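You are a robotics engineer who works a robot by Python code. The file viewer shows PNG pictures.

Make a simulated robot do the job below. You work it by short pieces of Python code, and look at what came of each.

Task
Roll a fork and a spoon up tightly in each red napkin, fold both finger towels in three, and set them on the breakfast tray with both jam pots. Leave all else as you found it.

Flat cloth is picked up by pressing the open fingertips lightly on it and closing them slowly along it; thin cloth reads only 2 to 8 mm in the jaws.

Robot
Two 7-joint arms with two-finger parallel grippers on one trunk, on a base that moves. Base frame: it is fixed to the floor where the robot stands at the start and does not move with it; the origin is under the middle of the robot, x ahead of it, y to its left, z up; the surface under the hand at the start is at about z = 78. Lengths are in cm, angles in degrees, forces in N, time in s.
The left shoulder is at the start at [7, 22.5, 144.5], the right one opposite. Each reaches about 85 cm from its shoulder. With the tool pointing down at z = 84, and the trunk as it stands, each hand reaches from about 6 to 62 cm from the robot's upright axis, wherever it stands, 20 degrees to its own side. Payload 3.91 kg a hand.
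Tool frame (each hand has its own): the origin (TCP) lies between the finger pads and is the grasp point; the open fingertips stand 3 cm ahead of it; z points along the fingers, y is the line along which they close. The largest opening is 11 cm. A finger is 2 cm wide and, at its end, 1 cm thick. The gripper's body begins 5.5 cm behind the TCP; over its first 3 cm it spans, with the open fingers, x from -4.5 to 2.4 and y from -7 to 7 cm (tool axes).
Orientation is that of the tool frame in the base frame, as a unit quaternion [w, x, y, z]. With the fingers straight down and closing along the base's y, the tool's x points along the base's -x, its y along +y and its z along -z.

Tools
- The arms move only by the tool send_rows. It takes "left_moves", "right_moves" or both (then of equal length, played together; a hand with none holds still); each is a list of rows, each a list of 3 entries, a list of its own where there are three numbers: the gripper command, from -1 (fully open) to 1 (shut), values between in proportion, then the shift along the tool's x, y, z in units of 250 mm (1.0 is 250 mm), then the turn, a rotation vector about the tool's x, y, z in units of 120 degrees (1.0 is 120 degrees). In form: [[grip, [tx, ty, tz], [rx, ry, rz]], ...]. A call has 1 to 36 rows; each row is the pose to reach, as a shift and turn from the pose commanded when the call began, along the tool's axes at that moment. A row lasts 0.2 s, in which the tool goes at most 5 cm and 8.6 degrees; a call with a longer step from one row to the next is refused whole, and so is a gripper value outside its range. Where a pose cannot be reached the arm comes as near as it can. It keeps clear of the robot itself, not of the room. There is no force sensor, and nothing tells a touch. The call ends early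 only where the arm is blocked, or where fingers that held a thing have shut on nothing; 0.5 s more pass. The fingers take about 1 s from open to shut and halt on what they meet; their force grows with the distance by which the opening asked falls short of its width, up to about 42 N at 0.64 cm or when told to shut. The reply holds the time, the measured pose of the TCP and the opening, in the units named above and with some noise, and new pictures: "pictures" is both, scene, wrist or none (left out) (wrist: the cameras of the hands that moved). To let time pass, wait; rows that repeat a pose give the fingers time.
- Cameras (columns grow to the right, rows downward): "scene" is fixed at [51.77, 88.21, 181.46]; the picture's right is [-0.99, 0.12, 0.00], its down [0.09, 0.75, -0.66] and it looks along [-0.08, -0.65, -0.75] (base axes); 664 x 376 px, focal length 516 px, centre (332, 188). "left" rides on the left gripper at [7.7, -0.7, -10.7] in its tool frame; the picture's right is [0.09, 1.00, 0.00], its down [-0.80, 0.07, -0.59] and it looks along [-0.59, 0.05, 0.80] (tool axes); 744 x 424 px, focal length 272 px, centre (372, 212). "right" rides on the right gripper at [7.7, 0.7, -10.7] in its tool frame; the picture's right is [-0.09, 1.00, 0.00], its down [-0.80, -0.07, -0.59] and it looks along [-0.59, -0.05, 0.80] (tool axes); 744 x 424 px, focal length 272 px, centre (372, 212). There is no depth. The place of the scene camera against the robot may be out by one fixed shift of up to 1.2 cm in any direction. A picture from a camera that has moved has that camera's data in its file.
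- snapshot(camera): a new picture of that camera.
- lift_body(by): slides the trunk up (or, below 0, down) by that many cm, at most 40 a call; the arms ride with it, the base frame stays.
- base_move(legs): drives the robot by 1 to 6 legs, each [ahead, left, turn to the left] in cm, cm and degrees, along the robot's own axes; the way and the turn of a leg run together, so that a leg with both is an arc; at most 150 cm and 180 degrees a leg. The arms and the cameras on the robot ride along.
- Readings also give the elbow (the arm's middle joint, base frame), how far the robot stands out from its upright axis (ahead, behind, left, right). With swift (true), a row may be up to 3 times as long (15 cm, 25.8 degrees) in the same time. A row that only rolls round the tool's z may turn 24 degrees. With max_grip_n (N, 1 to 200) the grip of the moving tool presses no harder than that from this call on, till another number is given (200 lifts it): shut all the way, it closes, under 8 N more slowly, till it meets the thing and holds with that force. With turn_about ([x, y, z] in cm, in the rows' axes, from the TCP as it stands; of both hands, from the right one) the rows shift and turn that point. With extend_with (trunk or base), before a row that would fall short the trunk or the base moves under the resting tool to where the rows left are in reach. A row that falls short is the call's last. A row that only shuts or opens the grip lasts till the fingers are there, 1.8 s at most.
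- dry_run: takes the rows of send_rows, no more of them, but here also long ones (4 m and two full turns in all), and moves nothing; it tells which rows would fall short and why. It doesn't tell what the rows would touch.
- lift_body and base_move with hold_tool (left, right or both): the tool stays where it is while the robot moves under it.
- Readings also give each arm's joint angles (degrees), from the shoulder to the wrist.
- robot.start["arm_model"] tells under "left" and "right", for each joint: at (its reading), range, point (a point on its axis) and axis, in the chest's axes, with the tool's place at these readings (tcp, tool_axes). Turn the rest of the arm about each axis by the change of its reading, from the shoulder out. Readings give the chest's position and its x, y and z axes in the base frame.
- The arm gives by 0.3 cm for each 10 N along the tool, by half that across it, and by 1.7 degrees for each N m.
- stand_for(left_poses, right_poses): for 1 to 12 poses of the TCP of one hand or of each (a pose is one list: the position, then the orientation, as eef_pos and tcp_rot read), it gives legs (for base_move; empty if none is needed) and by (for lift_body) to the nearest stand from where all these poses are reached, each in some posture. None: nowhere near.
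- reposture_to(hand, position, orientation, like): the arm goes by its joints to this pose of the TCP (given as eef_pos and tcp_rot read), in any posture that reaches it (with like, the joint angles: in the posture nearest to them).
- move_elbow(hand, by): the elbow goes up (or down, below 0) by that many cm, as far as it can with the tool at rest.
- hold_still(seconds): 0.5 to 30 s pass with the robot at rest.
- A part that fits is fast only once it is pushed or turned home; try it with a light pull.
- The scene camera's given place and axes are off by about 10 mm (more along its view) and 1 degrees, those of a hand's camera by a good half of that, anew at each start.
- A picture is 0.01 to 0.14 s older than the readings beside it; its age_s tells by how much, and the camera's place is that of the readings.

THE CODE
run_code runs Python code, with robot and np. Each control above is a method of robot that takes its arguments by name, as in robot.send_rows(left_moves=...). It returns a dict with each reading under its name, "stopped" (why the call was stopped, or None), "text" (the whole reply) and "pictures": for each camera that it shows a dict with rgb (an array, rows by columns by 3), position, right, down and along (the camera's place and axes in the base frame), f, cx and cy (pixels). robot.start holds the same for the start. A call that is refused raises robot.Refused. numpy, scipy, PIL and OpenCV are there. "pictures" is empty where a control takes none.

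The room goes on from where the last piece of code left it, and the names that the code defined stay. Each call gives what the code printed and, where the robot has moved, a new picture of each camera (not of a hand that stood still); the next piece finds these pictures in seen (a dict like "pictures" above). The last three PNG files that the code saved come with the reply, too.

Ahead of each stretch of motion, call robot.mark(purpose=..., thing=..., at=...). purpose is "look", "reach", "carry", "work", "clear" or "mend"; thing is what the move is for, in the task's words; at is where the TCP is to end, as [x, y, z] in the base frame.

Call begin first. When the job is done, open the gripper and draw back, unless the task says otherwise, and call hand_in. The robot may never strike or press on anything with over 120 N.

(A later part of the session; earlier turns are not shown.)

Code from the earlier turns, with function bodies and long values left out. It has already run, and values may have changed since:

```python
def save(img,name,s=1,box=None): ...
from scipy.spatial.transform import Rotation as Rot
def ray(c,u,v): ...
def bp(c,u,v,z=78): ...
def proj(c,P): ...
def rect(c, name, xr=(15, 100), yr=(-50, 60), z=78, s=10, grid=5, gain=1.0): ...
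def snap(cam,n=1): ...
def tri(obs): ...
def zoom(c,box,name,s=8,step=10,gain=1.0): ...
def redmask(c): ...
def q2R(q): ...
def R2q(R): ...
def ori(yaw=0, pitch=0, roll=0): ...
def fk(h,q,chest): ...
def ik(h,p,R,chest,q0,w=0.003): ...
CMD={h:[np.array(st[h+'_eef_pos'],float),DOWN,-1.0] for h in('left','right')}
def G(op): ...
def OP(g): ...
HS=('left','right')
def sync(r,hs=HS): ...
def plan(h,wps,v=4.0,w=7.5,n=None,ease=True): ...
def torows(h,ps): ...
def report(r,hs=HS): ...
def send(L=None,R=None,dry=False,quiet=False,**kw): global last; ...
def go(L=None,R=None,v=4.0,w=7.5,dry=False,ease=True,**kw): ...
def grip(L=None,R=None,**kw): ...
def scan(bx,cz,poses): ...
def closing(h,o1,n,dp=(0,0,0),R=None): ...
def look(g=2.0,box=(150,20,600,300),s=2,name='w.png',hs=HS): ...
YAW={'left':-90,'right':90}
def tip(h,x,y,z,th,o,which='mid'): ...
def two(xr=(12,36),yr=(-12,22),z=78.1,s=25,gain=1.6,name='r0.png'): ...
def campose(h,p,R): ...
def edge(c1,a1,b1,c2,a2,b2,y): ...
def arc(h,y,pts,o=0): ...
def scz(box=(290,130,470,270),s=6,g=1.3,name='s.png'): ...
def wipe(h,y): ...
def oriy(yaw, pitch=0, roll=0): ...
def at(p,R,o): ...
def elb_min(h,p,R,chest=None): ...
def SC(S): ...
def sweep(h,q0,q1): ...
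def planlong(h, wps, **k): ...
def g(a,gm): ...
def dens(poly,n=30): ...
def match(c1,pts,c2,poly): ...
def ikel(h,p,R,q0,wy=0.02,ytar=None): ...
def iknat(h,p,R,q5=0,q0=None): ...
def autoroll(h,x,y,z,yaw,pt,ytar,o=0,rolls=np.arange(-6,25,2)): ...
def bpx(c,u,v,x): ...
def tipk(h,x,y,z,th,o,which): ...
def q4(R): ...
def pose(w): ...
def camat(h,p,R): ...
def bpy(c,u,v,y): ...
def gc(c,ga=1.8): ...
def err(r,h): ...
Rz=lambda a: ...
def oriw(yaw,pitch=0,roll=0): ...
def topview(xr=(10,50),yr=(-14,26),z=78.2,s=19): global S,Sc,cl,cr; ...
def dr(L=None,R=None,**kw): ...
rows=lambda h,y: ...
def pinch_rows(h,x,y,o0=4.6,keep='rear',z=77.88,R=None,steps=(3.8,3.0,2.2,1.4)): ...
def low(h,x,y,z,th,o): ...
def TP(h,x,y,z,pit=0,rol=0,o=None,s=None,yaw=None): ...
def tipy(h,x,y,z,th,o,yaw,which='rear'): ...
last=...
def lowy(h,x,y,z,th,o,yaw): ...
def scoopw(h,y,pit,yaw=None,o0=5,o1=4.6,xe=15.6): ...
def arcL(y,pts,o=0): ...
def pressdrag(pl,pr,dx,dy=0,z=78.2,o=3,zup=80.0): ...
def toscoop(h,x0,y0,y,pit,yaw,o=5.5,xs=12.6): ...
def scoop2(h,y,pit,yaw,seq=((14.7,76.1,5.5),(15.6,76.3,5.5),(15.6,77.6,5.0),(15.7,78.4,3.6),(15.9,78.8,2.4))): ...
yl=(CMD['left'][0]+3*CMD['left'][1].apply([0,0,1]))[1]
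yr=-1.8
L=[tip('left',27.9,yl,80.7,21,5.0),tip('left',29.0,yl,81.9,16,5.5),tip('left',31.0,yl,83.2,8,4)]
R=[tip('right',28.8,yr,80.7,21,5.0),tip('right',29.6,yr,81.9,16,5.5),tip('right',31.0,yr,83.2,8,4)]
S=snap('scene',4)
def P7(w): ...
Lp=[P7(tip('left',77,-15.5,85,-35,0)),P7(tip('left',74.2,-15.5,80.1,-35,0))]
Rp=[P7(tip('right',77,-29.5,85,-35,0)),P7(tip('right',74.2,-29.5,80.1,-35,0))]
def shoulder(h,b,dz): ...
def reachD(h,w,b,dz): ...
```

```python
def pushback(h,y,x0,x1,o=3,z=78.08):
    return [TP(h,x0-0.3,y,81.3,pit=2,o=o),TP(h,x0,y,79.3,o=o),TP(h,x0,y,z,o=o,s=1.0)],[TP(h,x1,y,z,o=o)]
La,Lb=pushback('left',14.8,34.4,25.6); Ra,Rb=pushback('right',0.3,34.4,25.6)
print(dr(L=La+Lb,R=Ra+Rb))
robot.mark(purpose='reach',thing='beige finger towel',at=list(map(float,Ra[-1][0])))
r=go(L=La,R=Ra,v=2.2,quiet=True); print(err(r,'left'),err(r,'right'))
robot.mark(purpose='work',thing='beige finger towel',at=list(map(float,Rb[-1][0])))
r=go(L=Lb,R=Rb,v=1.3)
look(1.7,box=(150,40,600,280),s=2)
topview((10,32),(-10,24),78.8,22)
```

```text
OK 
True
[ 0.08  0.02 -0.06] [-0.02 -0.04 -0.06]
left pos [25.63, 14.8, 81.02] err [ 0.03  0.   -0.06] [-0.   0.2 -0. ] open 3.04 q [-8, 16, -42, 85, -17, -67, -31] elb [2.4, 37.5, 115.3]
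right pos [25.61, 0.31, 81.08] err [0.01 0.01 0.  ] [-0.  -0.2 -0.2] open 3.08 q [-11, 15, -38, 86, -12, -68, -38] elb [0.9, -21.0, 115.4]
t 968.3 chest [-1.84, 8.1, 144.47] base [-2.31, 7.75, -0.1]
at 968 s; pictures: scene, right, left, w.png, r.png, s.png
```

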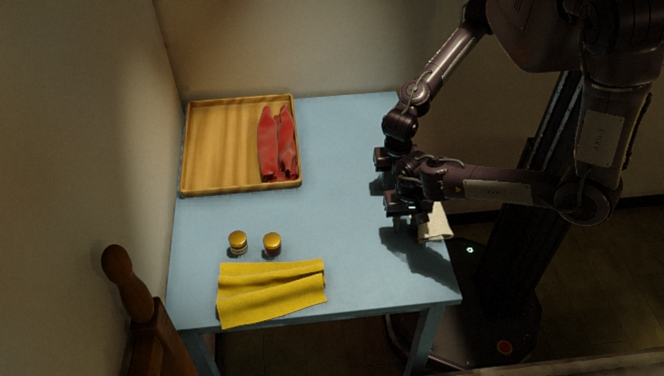

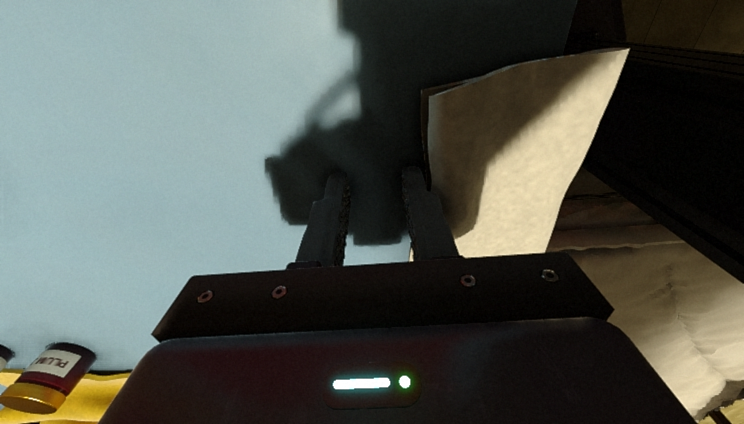

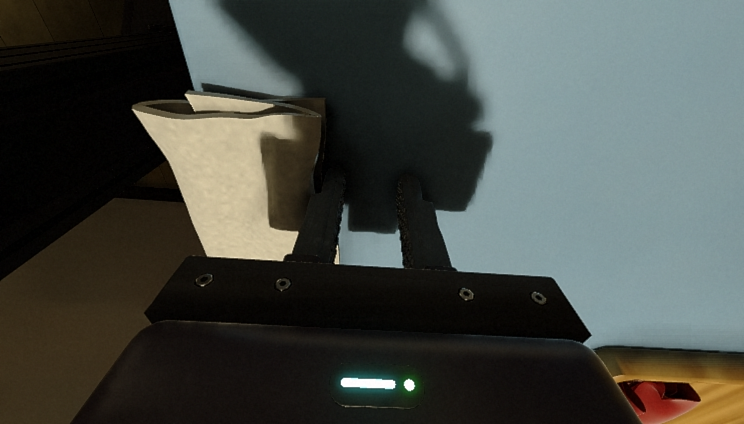

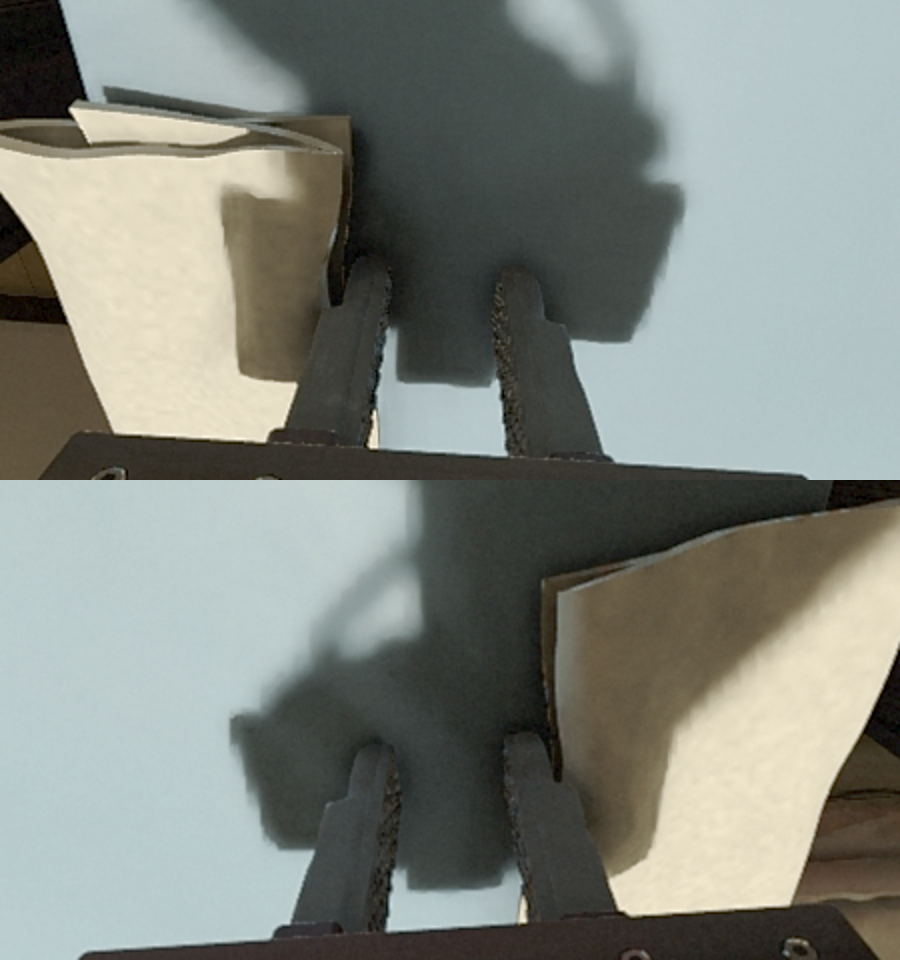

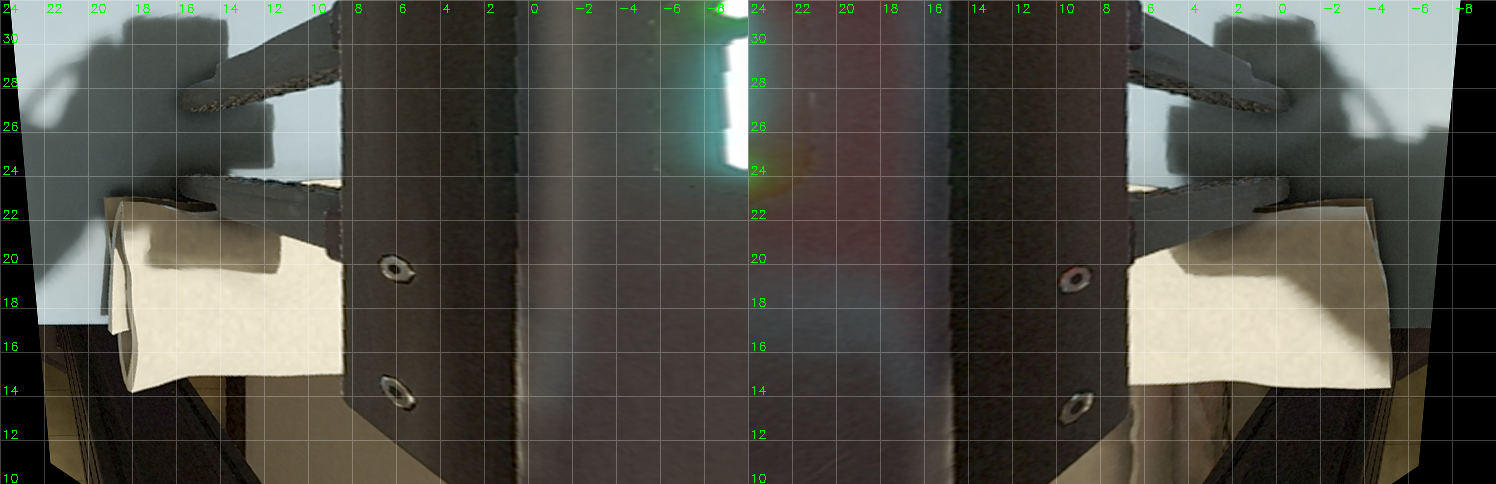

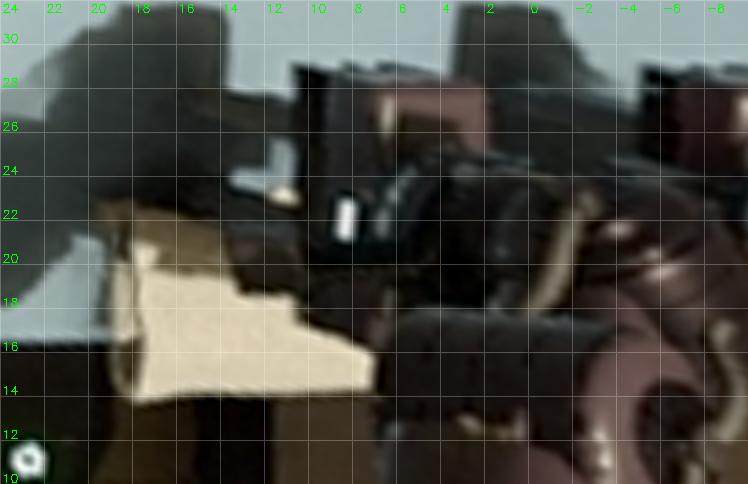

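```python
L=[TP('left',24.7,14.8,78.08,o=3)]; R=[TP('right',24.7,0.3,78.08,o=3)]
def toscoop2(h,x0,y0,y,pit,yaw,o=6.2,xs=12.2):
    Y=YAW[h]
    f=lambda x,yy,z,p,oo,yw,wh: tipy(h,x,yy,z,p,oo,yw,wh)
    return [f(x0+0.5,y0,79.5,-1,3.0,Y,'mid'),f(x0-0.2,y0,81.8,-6,3.2,Y,'mid'),f(x0-3.5,y0+(y-y0)*0.3,83.4,-18,4.4,Y+(yaw-Y)*0.4,'mid'),f(xs+1.6,y,82.6,pit+8,o,yaw,'rear'),f(xs-0.4,y,79.8,pit,o,yaw,'rear'),f(xs,y,76.2,pit,o,yaw,'rear')]
L2=toscoop2('left',24.7,14.8,15.4,-42,-80); R2=toscoop2('right',24.7,0.3,1.2,-45,90)
ok=dr(L=L+L2,R=R+R2)
if ok:
    robot.mark(purpose='work',thing='beige finger towel',at=list(map(float,R[-1][0])))
    r=go(L=L,R=R,v=1.0,quiet=True)
    robot.mark(purpose='reach',thing='beige finger towel',at=list(map(float,R2[-1][0])))
    r=go(L=L2,R=R2,v=2.6,w=7)
    look(1.5,box=(230,60,530,300),s=2.4)
    c=scz((340,140,490,270),6)
```

```text
right hand would fall short: row 7, 8, 9 (row 7: the arm would meet the robot's body; short by 1.3 cm and 4.0 degrees; another posture of the arm reaches the last pose; with extend_with the robot looks for a place from which the rows are in reach) ||
at 968 s; pictures: scene
```

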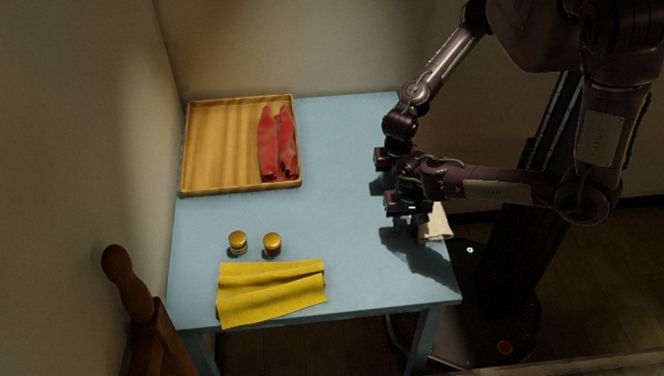

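```python
for y,pit,yaw in ((1.2,-42,80),(0.5,-42,80),(0.5,-42,90),(0,-42,80),(1.2,-40,80)):
    R2=toscoop2('right',24.7,0.3,y,pit,yaw)
    R3=scoop2('right',y,pit,yaw); L3=scoop2('left',15.4,-42,-80)
    print(y,pit,yaw,end=' '); dr(L=L+L2+L3,R=R+R2+R3)
```

```text
1.2 -42 80 left hand would fall short: row 8, 9, 10, 11 (row 8: joint 3 at its end (1 is at the shoulder); short by 2.6 cm and 0.0 degrees; another posture of the arm reaches the last pose; with extend_with the robot looks for a place from which the rows are in reach) || right hand would fall short: row 8, 9, 10, 11 (row 8: the arm would meet the other arm; short by 2.6 cm and 1.0 degrees; another posture of the arm reaches the last pose; with extend_with the robot lo
0.5 -42 80 left hand would fall short: row 8, 9, 10, 11 (row 8: joint 3 at its end (1 is at the shoulder); short by 2.6 cm and 0.0 degrees; another posture of the arm reaches the last pose; with extend_with the robot looks for a place from which the rows are in reach) || 
0.5 -42 90 left hand would fall short: row 8, 9, 10, 11 (row 8: joint 3 at its end (1 is at the shoulder); short by 2.6 cm and 0.0 degrees; another posture of the arm reaches the last pose; with extend_with the robot looks for a place from which the rows are in reach) || right hand would fall short: row 8, 9, 10, 11 (row 8: joint 3 at its end (1 is at the shoulder); short by 2.8 cm and 0.0 degrees; another posture of the arm reaches the last pose; with extend_with the
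0 -42 80 left hand would fall short: row 8, 9, 10, 11 (row 8: joint 3 at its end (1 is at the shoulder); short by 2.6 cm and 0.0 degrees; another posture of the arm reaches the last pose; with extend_with the robot looks for a place from which the rows are in reach) || 
1.2 -40 80 left hand would fall short: row 8, 9, 10, 11 (row 8: joint 3 at its end (1 is at the shoulder); short by 2.6 cm and 0.0 degrees; another posture of the arm reaches the last pose; with extend_with the robot looks for a place from which the rows are in reach) ||
at 968 s; pictures: scene
```

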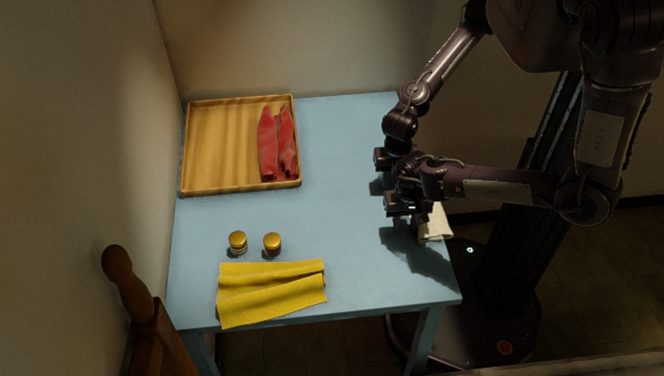

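```python
for yL,y,pit,yaw in ((15.8,0.2,-42,80),(15.8,0.2,-40,80),(15.4,0.5,-42,80)):
    L2=toscoop2('left',24.7,14.8,yL,pit,-80); R2=toscoop2('right',24.7,0.3,y,pit,yaw)
    R3=scoop2('right',y,pit,yaw); L3=scoop2('left',yL,pit,-80)
    print(yL,y,pit,yaw,end=' '); dr(L=L+L2,R=R+R2,v=2.6,w=7); dr(L=L+L2+L3,R=R+R2+R3,v=2,w=5)
```

```text
15.8 0.2 -42 80 OK 
OK 
15.8 0.2 -40 80 OK 
OK 
15.4 0.5 -42 80 left hand would fall short: row 8 (row 8: the arm would meet the robot's body; short by 1.0 cm and 2.0 degrees; another posture of the arm reaches the last pose; with extend_with the robot looks for a place from which the rows are in reach) || 
left hand would fall short: row 12, 13, 14, 15, 16, 17 (row 12: joint 3 at its end (1 is at the shoulder); short by 0.9 cm and 0.0 degrees; another posture of the arm reaches the last pose; with extend_with the robot looks for a place from which the rows are in reach) ||
at 968 s; pictures: scene
```

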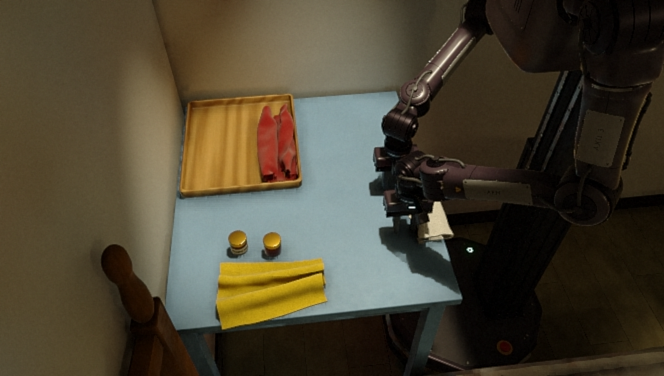

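```python
L2=toscoop2('left',24.7,14.8,15.8,-41,-80); R2=toscoop2('right',24.7,0.3,0.2,-41,80)
robot.mark(purpose='work',thing='beige finger towel',at=list(map(float,R[-1][0])))
r=go(L=L,R=R,v=1.0,quiet=True)
if dr(L=L2,R=R2,v=2.6,w=7):
    robot.mark(purpose='reach',thing='beige finger towel',at=list(map(float,R2[-1][0])))
    r=go(L=L2,R=R2,v=2.6,w=7)
look(1.5,box=(230,60,530,300),s=2.4)
c=scz((340,140,490,270),6)
```

```text
OK 
left pos [12.51, 16.34, 80.39] err [-0.03  0.   -0.08] [-0.1 -0.2  0. ] open 6.03 q [-3, 21, -107, 72, 72, -38, -28] elb [2.7, 39.8, 115.9]
right pos [12.45, -0.37, 80.43] err [-0.09 -0.03 -0.04] [ 0.3  0.1 -0.1] open 6.08 q [-4, 22, -106, 73, 71, -38, -28] elb [2.5, -23.9, 116.1]
t 971.9 chest [-2.02, 8.1, 144.48] base [-2.3, 7.75, -0.0]
at 972 s; pictures: scene, right, left, w.png, s.png
```

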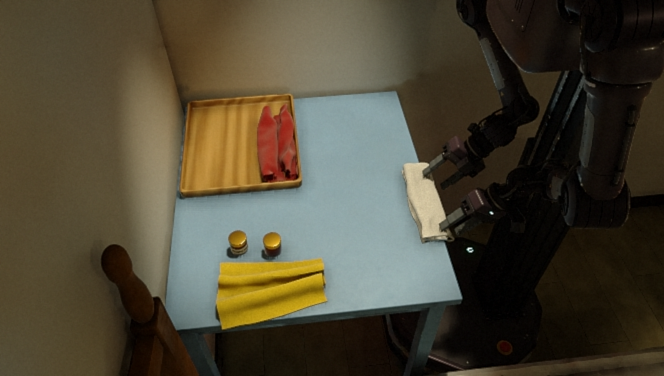

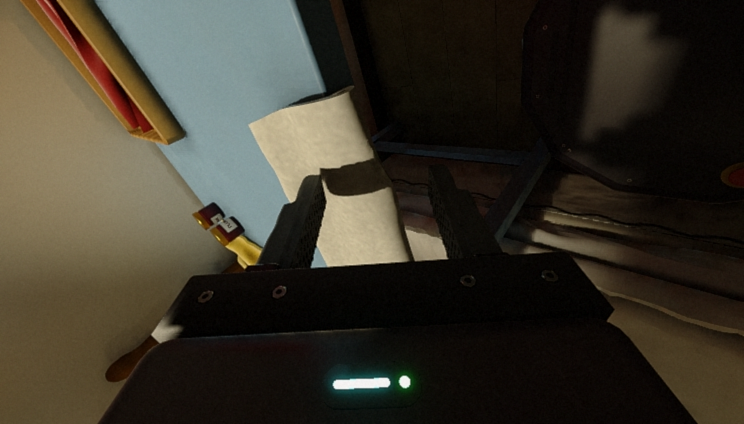

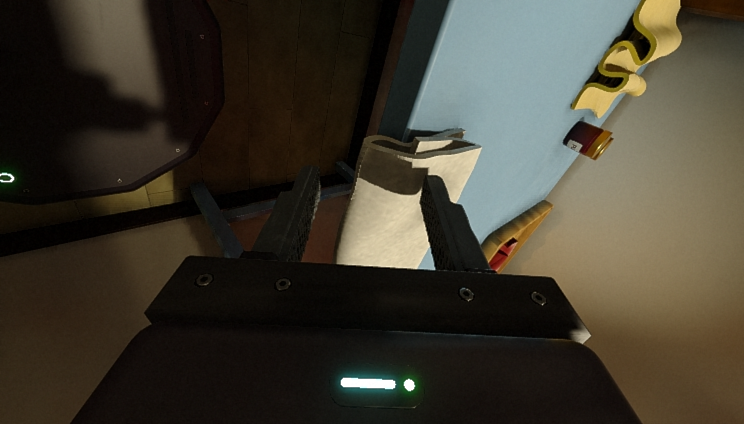

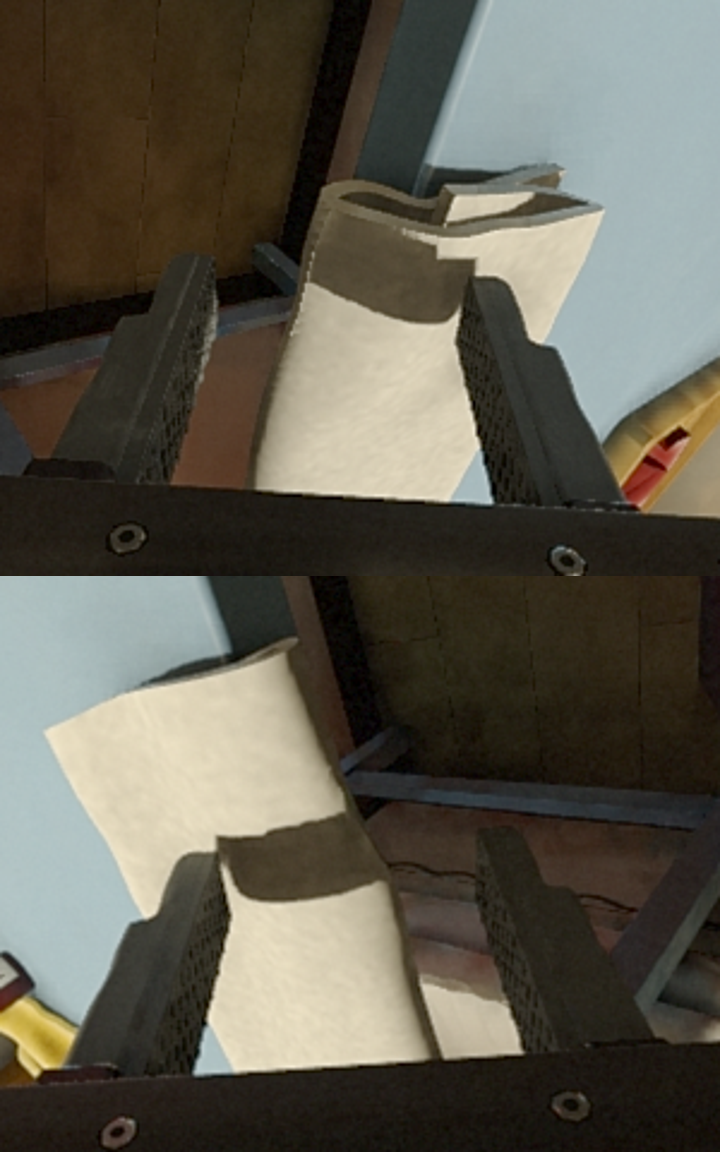

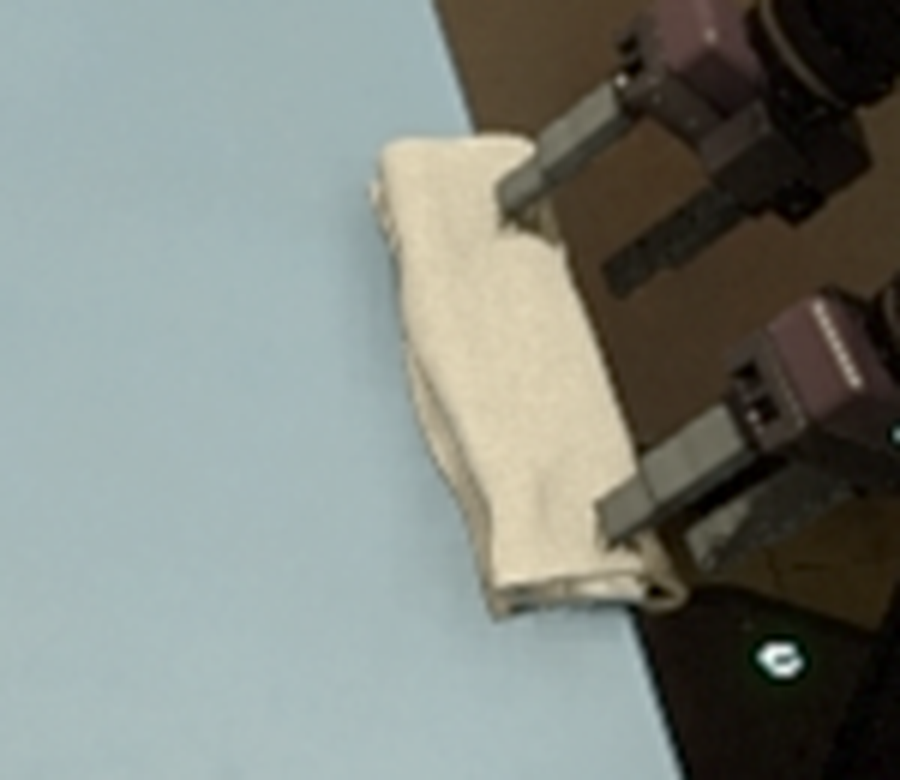

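```python
seq=((13.6,75.7,7.3),(15.6,75.6,7.3),(15.6,77.4,5.8),(15.7,78.3,4.0),(16.0,78.8,2.8))
L=scoop2('left',15.8,-41,-80,seq); R=scoop2('right',0.2,-41,80,seq)
if dr(L=L,R=R,v=1.3):
    robot.mark(purpose='reach',thing='beige finger towel',at=list(map(float,R[-1][0])))
    r=go(L=L,R=R,v=1.3,quiet=True)
    print(err(r,'left'),err(r,'right'),r['stopped'])
    r=grip(L=0,R=0,max_grip_n=15)
look(1.5,box=(250,70,500,280),s=2.6)
c=scz((340,140,490,270),6)
```

```text
OK 
[ 0.0176357   0.00689255 -0.02865757] [-0.0423643  -0.01689255 -0.05865757] None
left pos [15.11, 16.0, 81.91] err [ 0.04 -0.04 -0.06] [ 0.2  0.2 -0.1] open 1.39 q [-1, 24, -105, 78, 70, -40, -32] elb [3.8, 40.8, 116.2]
right pos [15.04, -0.03, 81.97] err [-0.03  0.01  0.  ] [ 0.  -0.   0.1] open 0.97 q [-2, 24, -104, 78, 70, -39, -32] elb [3.6, -24.9, 116.3]
t 978.6 chest [-1.98, 8.1, 144.48] base [-2.31, 7.75, -0.1]
at 979 s; pictures: scene, right, left, w.png, s.png
```

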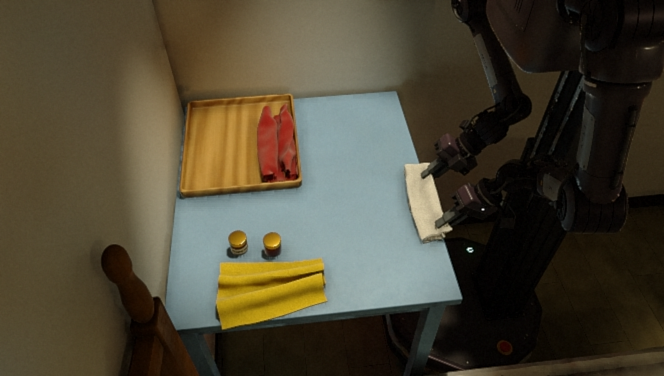

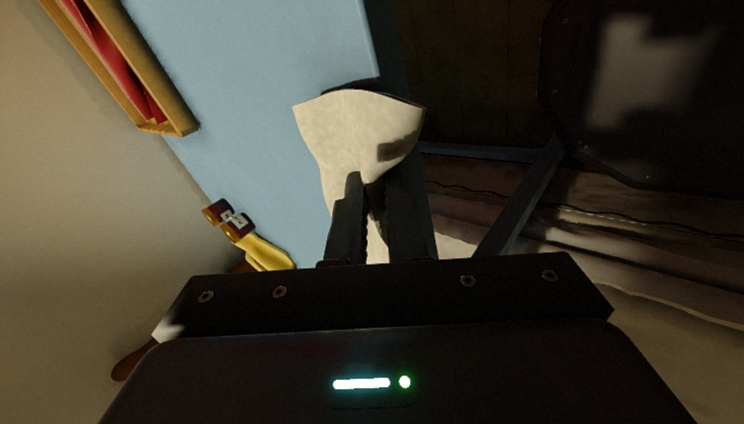

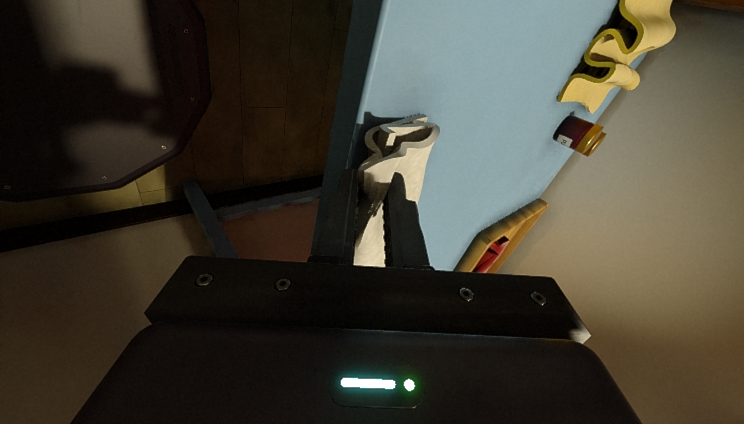

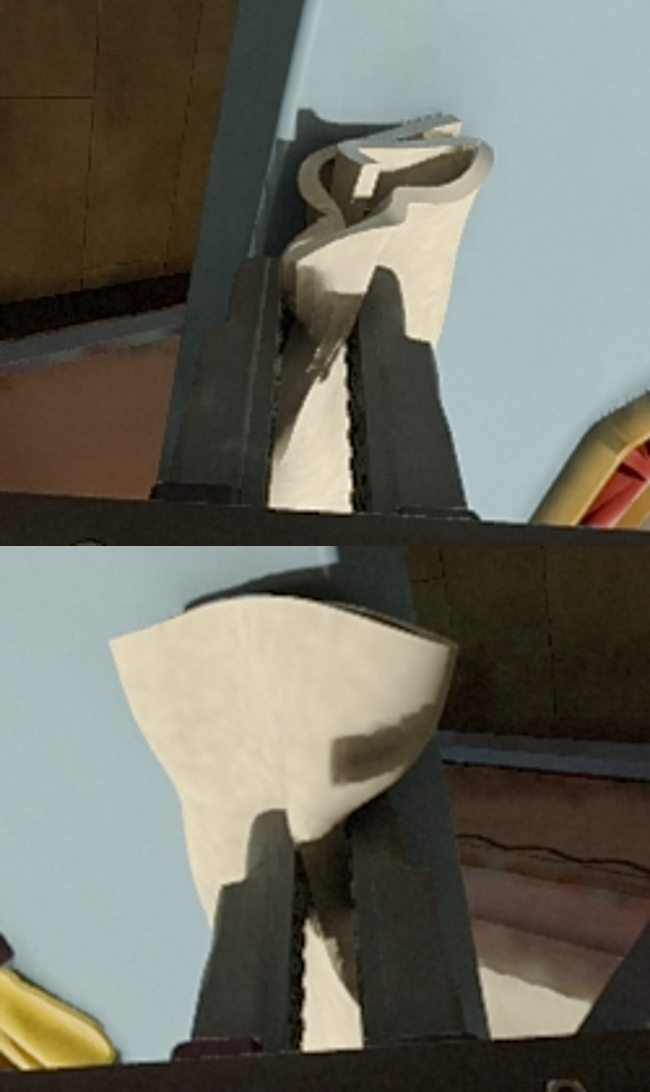

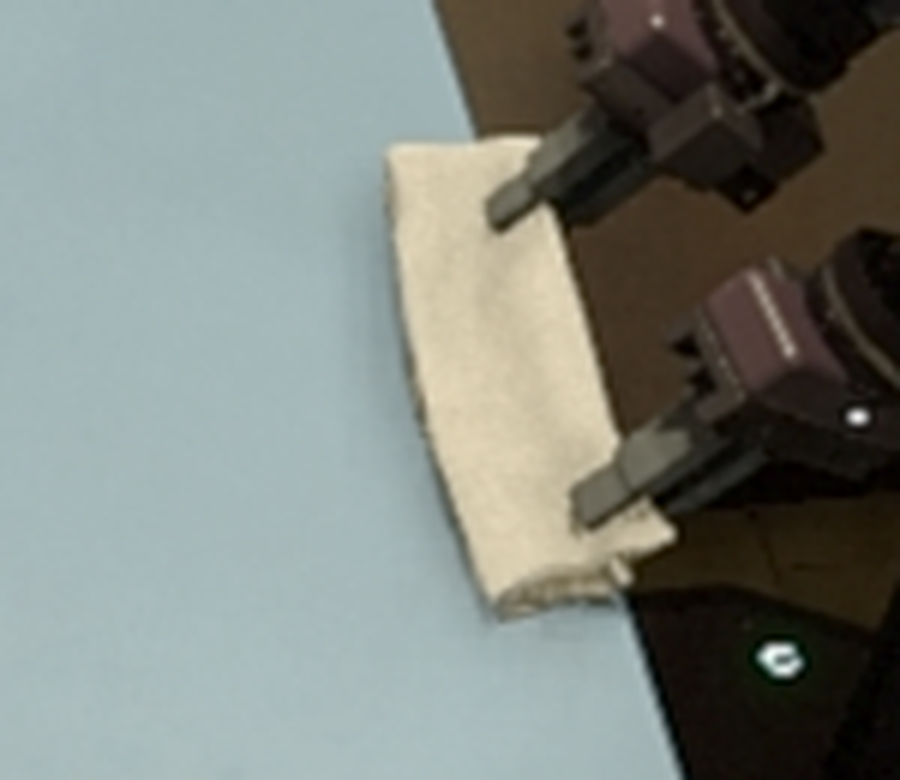

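```python
yl=(CMD['left'][0]+3*CMD['left'][1].apply([0,0,1]))[1]; yr=(CMD['right'][0]+3*CMD['right'][1].apply([0,0,1]))[1]; print(yl,yr)
pts=[(17.3,81.5,-41,80),(19.5,85,-43,82),(26,88.5,-47,86),(36,90,-50,88)]
L=[tipy('left',x,yl,z,p,0,-yw,'mid') for x,z,p,yw in pts]; R=[tipy('right',x,yr,z,p,0,yw,'mid') for x,z,p,yw in pts]
if dr(L=L,R=R,v=2.5):
    robot.mark(purpose='carry',thing='beige finger towel',at=list(map(float,R[-1][0])))
    r=go(L=L,R=R,v=2.5,w=5)
look(1.5,box=(230,50,530,280),s=2.4)
c=scz((310,120,460,250),6)
```

```text
16.043107448733704 -0.04310744873370256
OK 
left pos [33.77, 15.98, 91.82] err [ 0.07 -0.06 -0.11] [-0.1  0.2  0.1] open 1.39 q [6, 30, -84, 96, 61, -41, -55] elb [7.7, 43.7, 117.5]
right pos [33.72, -0.04, 91.89] err [ 0.02  0.   -0.04] [ 0.3  0.2 -0.3] open 0.95 q [4, 30, -82, 96, 60, -40, -56] elb [7.1, -27.6, 117.6]
t 981.4 chest [-1.84, 8.1, 144.45] base [-2.31, 7.75, -0.1]
at 982 s; pictures: scene, right, left, w.png, s.png
```

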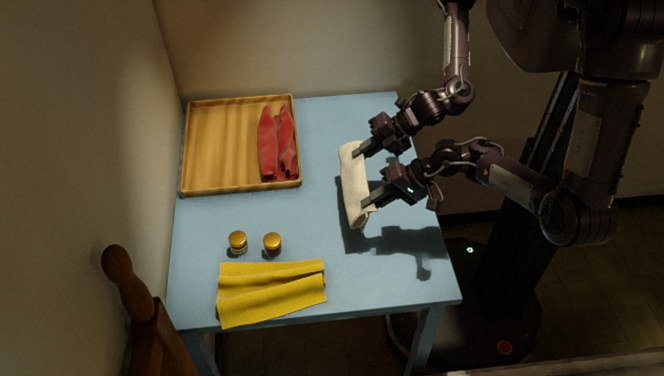

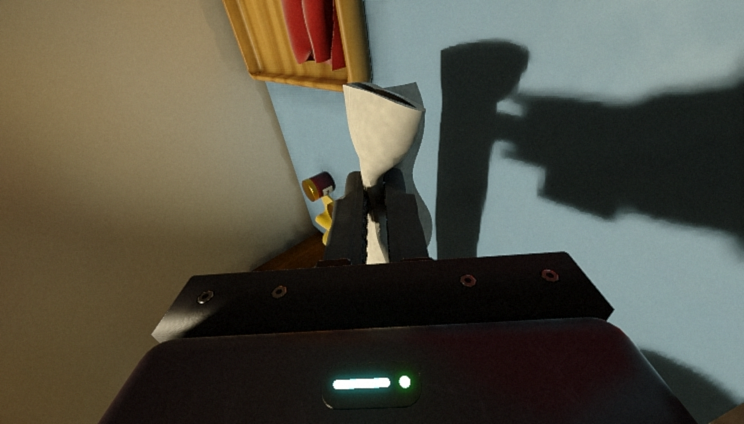

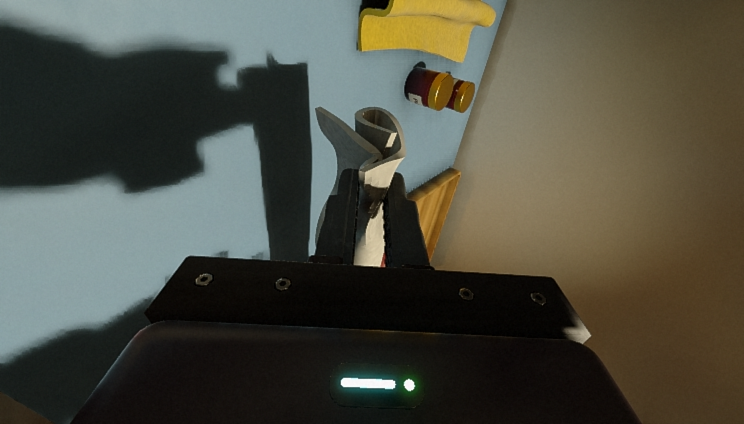

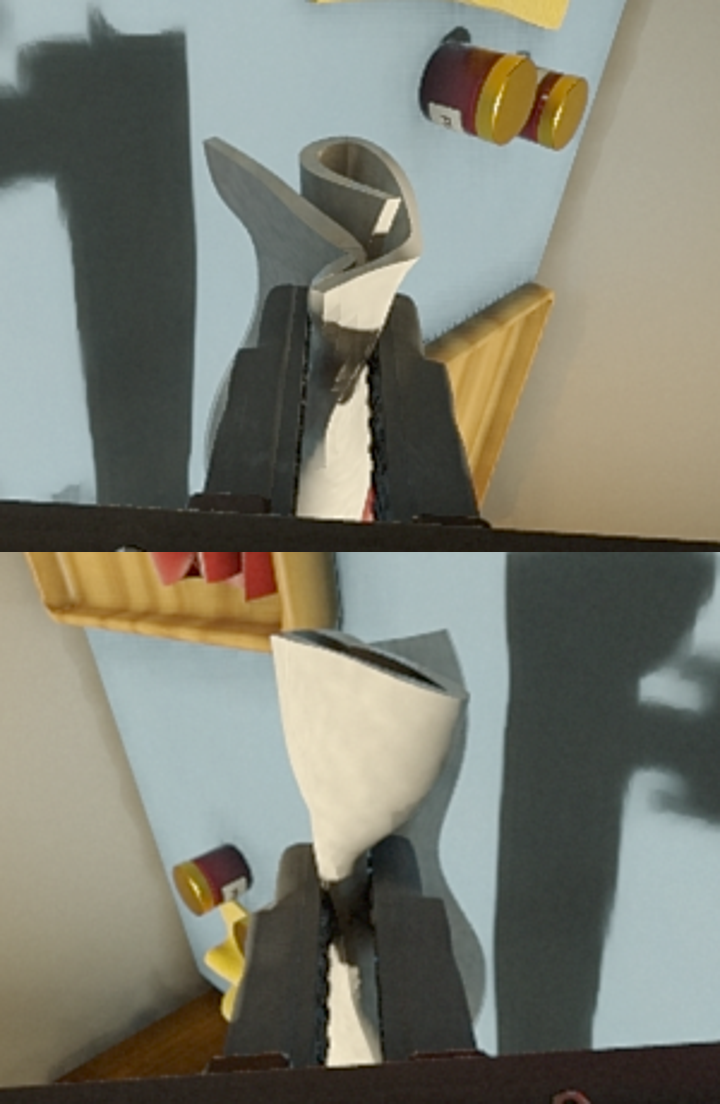

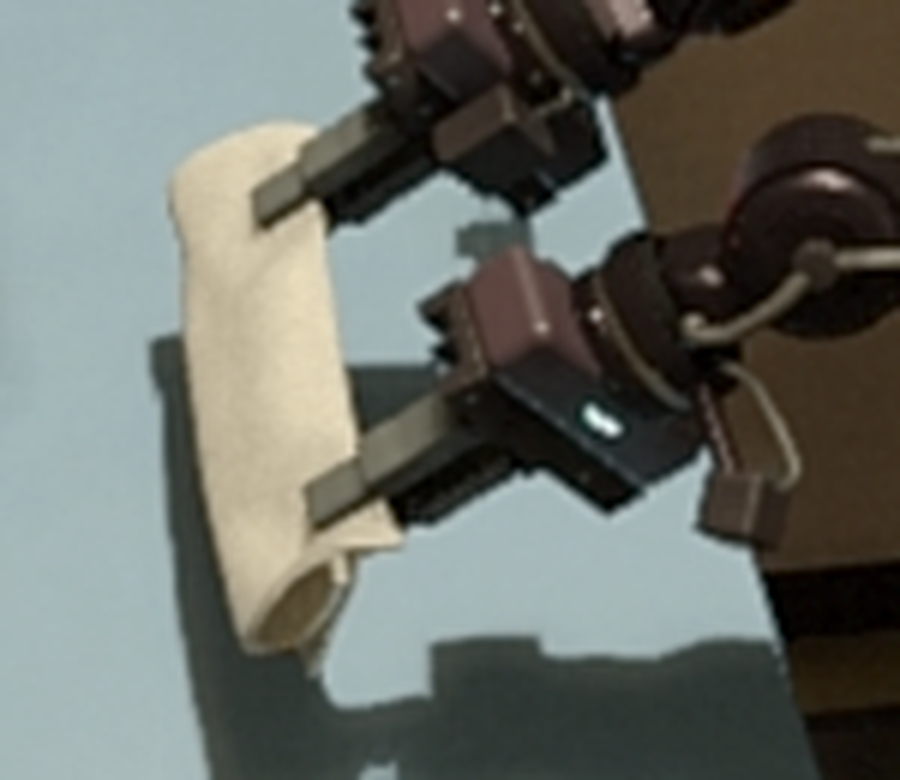

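```python
cl=snap('left',2); cr=snap('right',2); S=snap('scene',3); Sc=SC(S)
print('hem L',tri([(cl,317.5,108.3),(Sc,362.5,232)]))
print('crease L',tri([(cl,374,107.5),(Sc,351.3,228)]))
def ony(c,u,v,y):
    d=ray(c,u,v); p=np.array(c['position']); return np.round(p+d*(y-p[1])/d[1],1)
for y in (-4,-5): print('hem R',ony(cr,416,82.5,y),'crease R',ony(cr,343.5,85,y),'hinge R',ony(cr,424,110,y))
for y in (8,): print('mid hem',ony(cl,316,235,y),ony(cr,432,235,y))
print(tri([(cl,316,235),(cr,432,235)]))
```

```text
hem L (array([36.69323616, 18.46918906, 84.35824994]), [array([-0.2, -0.3]), array([-0. , -0.1])])
crease L (array([39.42835727, 18.78611019, 86.71508665]), [array([-0.,  0.]), array([0., 0.])])
hem R [36.9 -4.  85.2] crease R [41.5 -4.  87.3] hinge R [33. -4. 89.]
hem R [33.7 -5.  88.7] crease R [37.  -5.  90.2] hinge R [30.8 -5.  91.5]
mid hem [36.5  8.  84.5] [36.2  8.  84.7]
(array([36.32876427,  8.14819894, 84.59117388]), [array([-1.,  0.]), array([-1., -0.])])
at 982 s; pictures: none, as the robot has not moved
```

```python
def reframe(w,b_from,b_to):
    """pose w, given for the base at b_from, ridden to the base at b_to"""
    Rr=Rot.from_euler('z',b_to[2]-b_from[2],degrees=True)
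    p=Rr.apply(w[0]-np.array([b_from[0],b_from[1],0]))+np.array([b_to[0],b_to[1],0])
    return (p,Rr*w[1])+tuple(w[2:])
B0=last['robot x, y, heading']; B1=(12,1,-16)
SP=yl-yr
L=[reframe(tipy('left',64,-27+SP,91.5,-48,0,-88,'mid'),B1,B0)]; R=[reframe(tipy('right',64,-27,91.5,-48,0,88,'mid'),B1,B0)]
print(L[0][0],R[0][0])
if dr(L=L,R=R,v=3):
    robot.mark(purpose='carry',thing='beige finger towel',at=list(map(float,R[-1][0])))
    r=go(L=L,R=R,v=3,w=5)
    print('elbow after base move',reframe((np.array(r['right_elbow']),Rot.identity()),B0,B1)[0])
```

```text
[48.82030012  9.92712596 93.50739182] [53.22726699 -5.54365142 93.50739182]
OK 
left pos [48.95, 9.8, 93.38] err [ 0.13 -0.13 -0.13] [ 0.1 -0.1 -0.2] open 1.39 q [18, 4, -70, 69, 55, -53, -52] elb [15.0, 31.0, 116.1]
right pos [53.23, -5.64, 93.46] err [ 0.   -0.1  -0.05] [ 0.3  0.1 -0.3] open 0.95 q [22, 37, -63, 85, 3, -30, -33] elb [15.1, -31.2, 121.7]
t 984.6 chest [-1.56, 7.93, 144.45] base [-2.31, 7.75, -0.1]
elbow after base move [ 18.07320463 -41.229454   121.7       ]
at 985 s; pictures: scene, right, left
```

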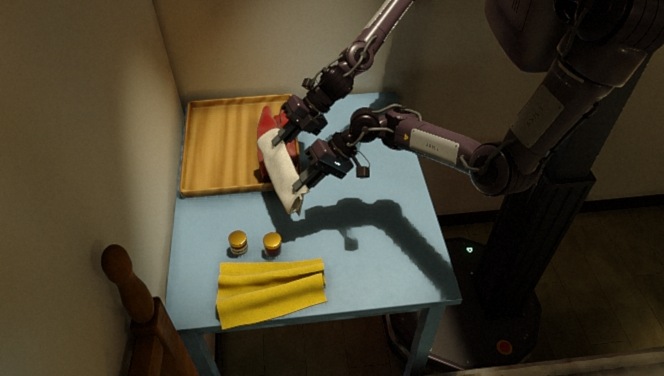

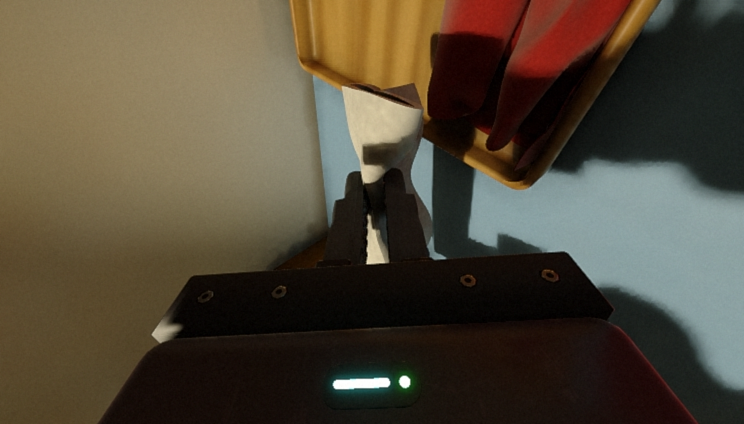

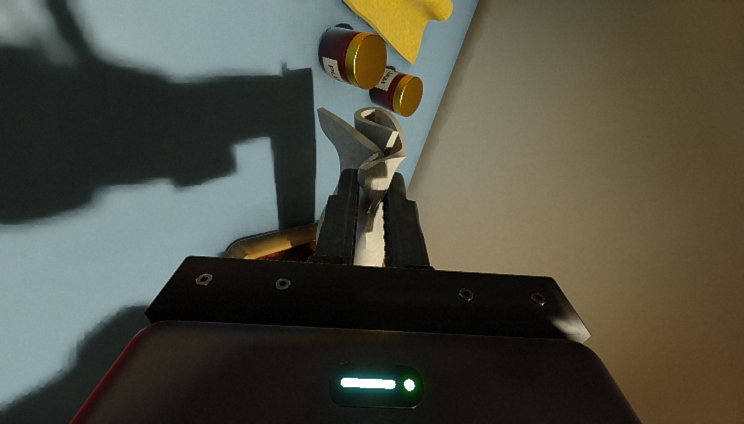

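```python
robot.mark(purpose='carry',thing='beige finger towel',at=list(map(float,CMD['right'][0])))
r=robot.move_elbow(hand='right',by=-6.3); last=r
print(r['right_elbow'],r['right_joint angles'],err(r,'right'),r['right_opening'],r['stopped'])
print('elbow after base move',reframe((np.array(r['right_elbow']),Rot.identity()),B0,B1)[0])
```

```text
[7.6, -23.5, 115.9] [1.7, 19.3, -27.2, 84.7, -3.5, -30.4, -64.5] [ 0.01273301 -0.09634858 -0.06739182] 0.95 None
elbow after base move [ 12.96963079 -31.76935178 115.9       ]
at 986 s; pictures: scene
```

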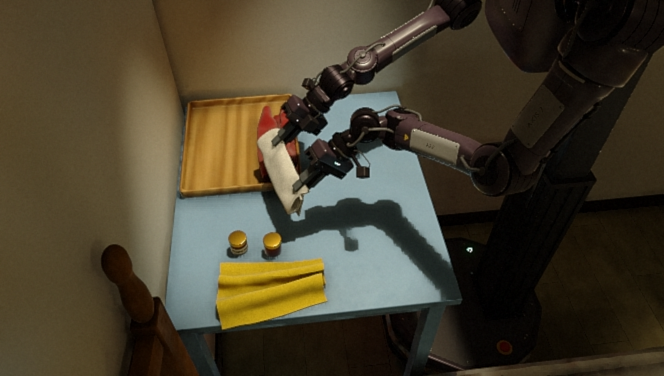

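```python
robot.mark(purpose='carry',thing='beige finger towel',at=[61.8,-27,93.5])
r=robot.base_move(legs=[[4,-6,0],[10.27,0.7,-16]]); last=r; sync(r)
print(r['text'][:900])
def tips(h): return np.round(CMD[h][0]+3*CMD[h][1].apply([0,0,1]),2)
print(tips('left'),tips('right'))
look(1.5,box=(130,0,630,300),s=1.8)
```

```text
time: 988.6
left_eef_pos: [61.63, -10.76, 93.42]
left_tcp_rot: [0.291, 0.634, 0.659, 0.282]
left_opening: 1.39
left_joint angles: [18.3, 4.2, -70.1, 68.7, 55.0, -53.4, -52.3]
left_elbow: [34.69, 18.7, 116.2]
right_eef_pos: [61.52, -26.88, 93.45]
right_tcp_rot: [0.293, -0.635, 0.657, -0.282]
right_opening: 0.95
right_joint angles: [1.7, 19.6, -27.4, 84.9, -3.4, -30.4, -64.6]
right_elbow: [12.7, -31.69, 115.99]
trunk travel left (down, up): [-94.0, 0.0]
robot x, y, heading: [12.24, 1.42, -15.7]
stands out: [59.0, 26.0, 30.0, 39.0]
chest position: [12.49, 1.15, 144.46]
chest axes: [[0.9625, -0.2711, -0.0035], [0.2711, 0.9625, 0.0009], [0.0031, -0.0018, 1.0]]
[ 63.85 -10.75  91.4 ] [ 63.75 -26.88  91.44]
at 989 s; pictures: scene, right, left, w.png
```

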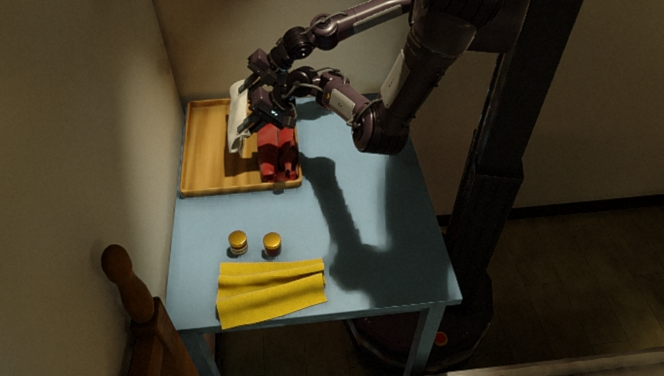

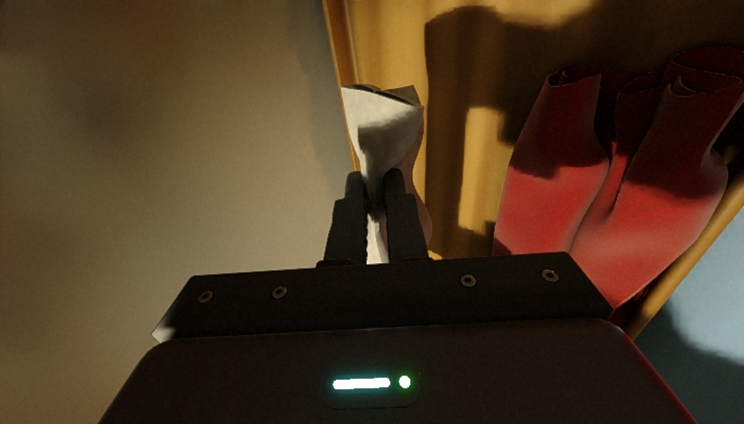

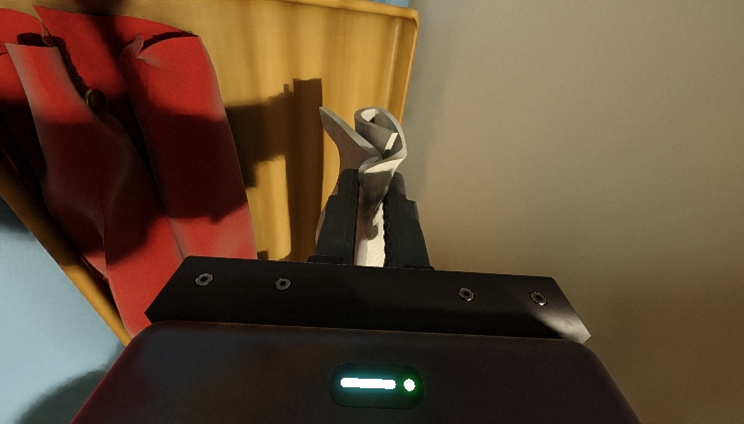

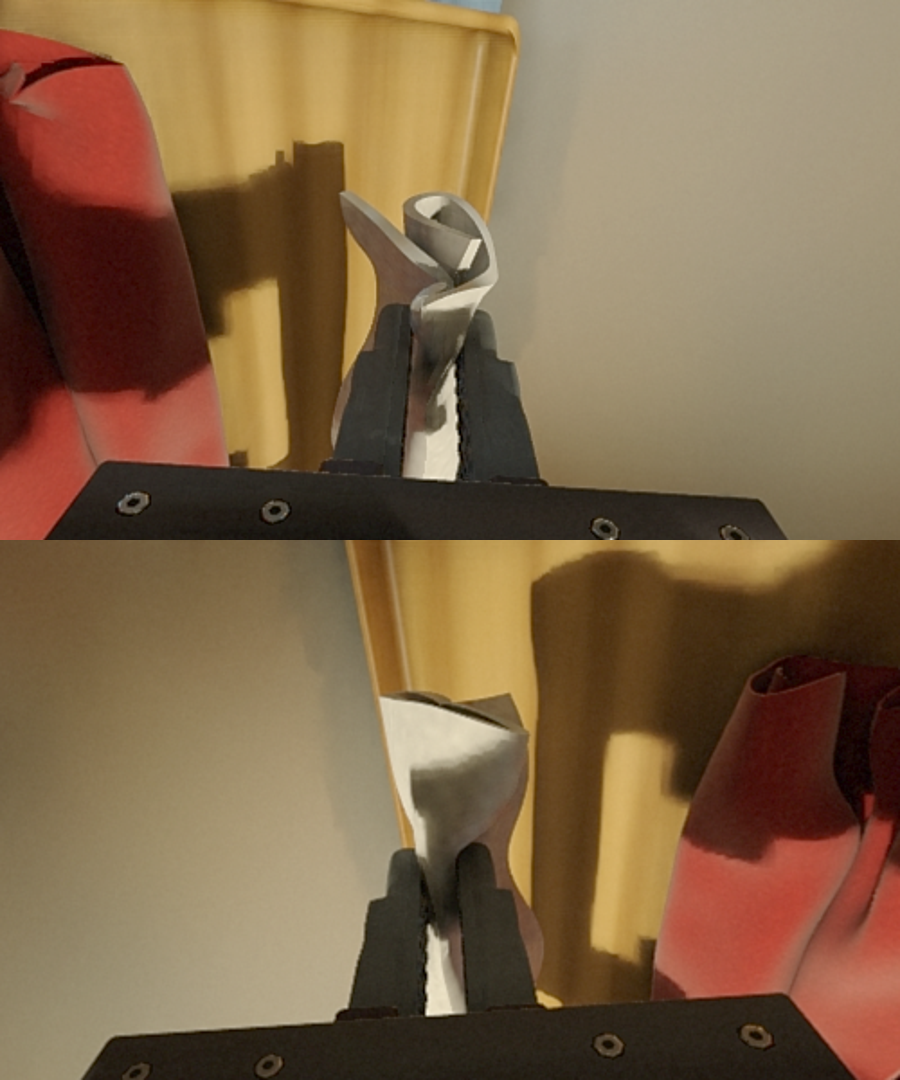

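```python
yR=-29.2; yL=yR+SP
L=[tipy('left',77.0,yL,96.6,-48,0,-88,'mid')]; R=[tipy('right',77.0,yR,96.6,-48,0,88,'mid')]
if dr(L=L,R=R,v=2.5):
    robot.mark(purpose='carry',thing='beige finger towel',at=[74.8,yR,87.6])
    r=go(L=L,R=R,v=2.5,w=5)
    if r['right_elbow'][1]>-35 and not r['stopped']:
        r=robot.lift_body(by=-10.5); last=r; sync(r); print(r['stopped'],r['right_elbow'],r['chest position'],tips('left'),tips('right'))
look(1.5,box=(130,0,630,300),s=1.8)
topview((58,86),(-42,2),78.9,16)
```

```text
OK 
left pos [74.75, -13.07, 98.62] err [-0.02  0.04  0.01] [-0.   0.2  0.2] open 1.39 q [31, -2, -55, 56, 36, -52, -50] elb [39.9, 14.3, 119.3]
right pos [74.77, -29.12, 98.66] err [-0.    0.08  0.05] [-0.1  0.   0. ] open 0.95 q [25, 11, -26, 64, -12, -33, -63] elb [25.0, -30.8, 118.5]
t 991.6 chest [12.58, 1.17, 144.46] base [12.23, 1.42, -15.7]
None [25.0, -30.6, 107.9] [12.55, 1.19, 133.97] [ 76.95 -13.1   86.2 ] [ 76.97 -29.17  86.14]
at 994 s; pictures: scene, right, left, w.png, r.png, s.png
```

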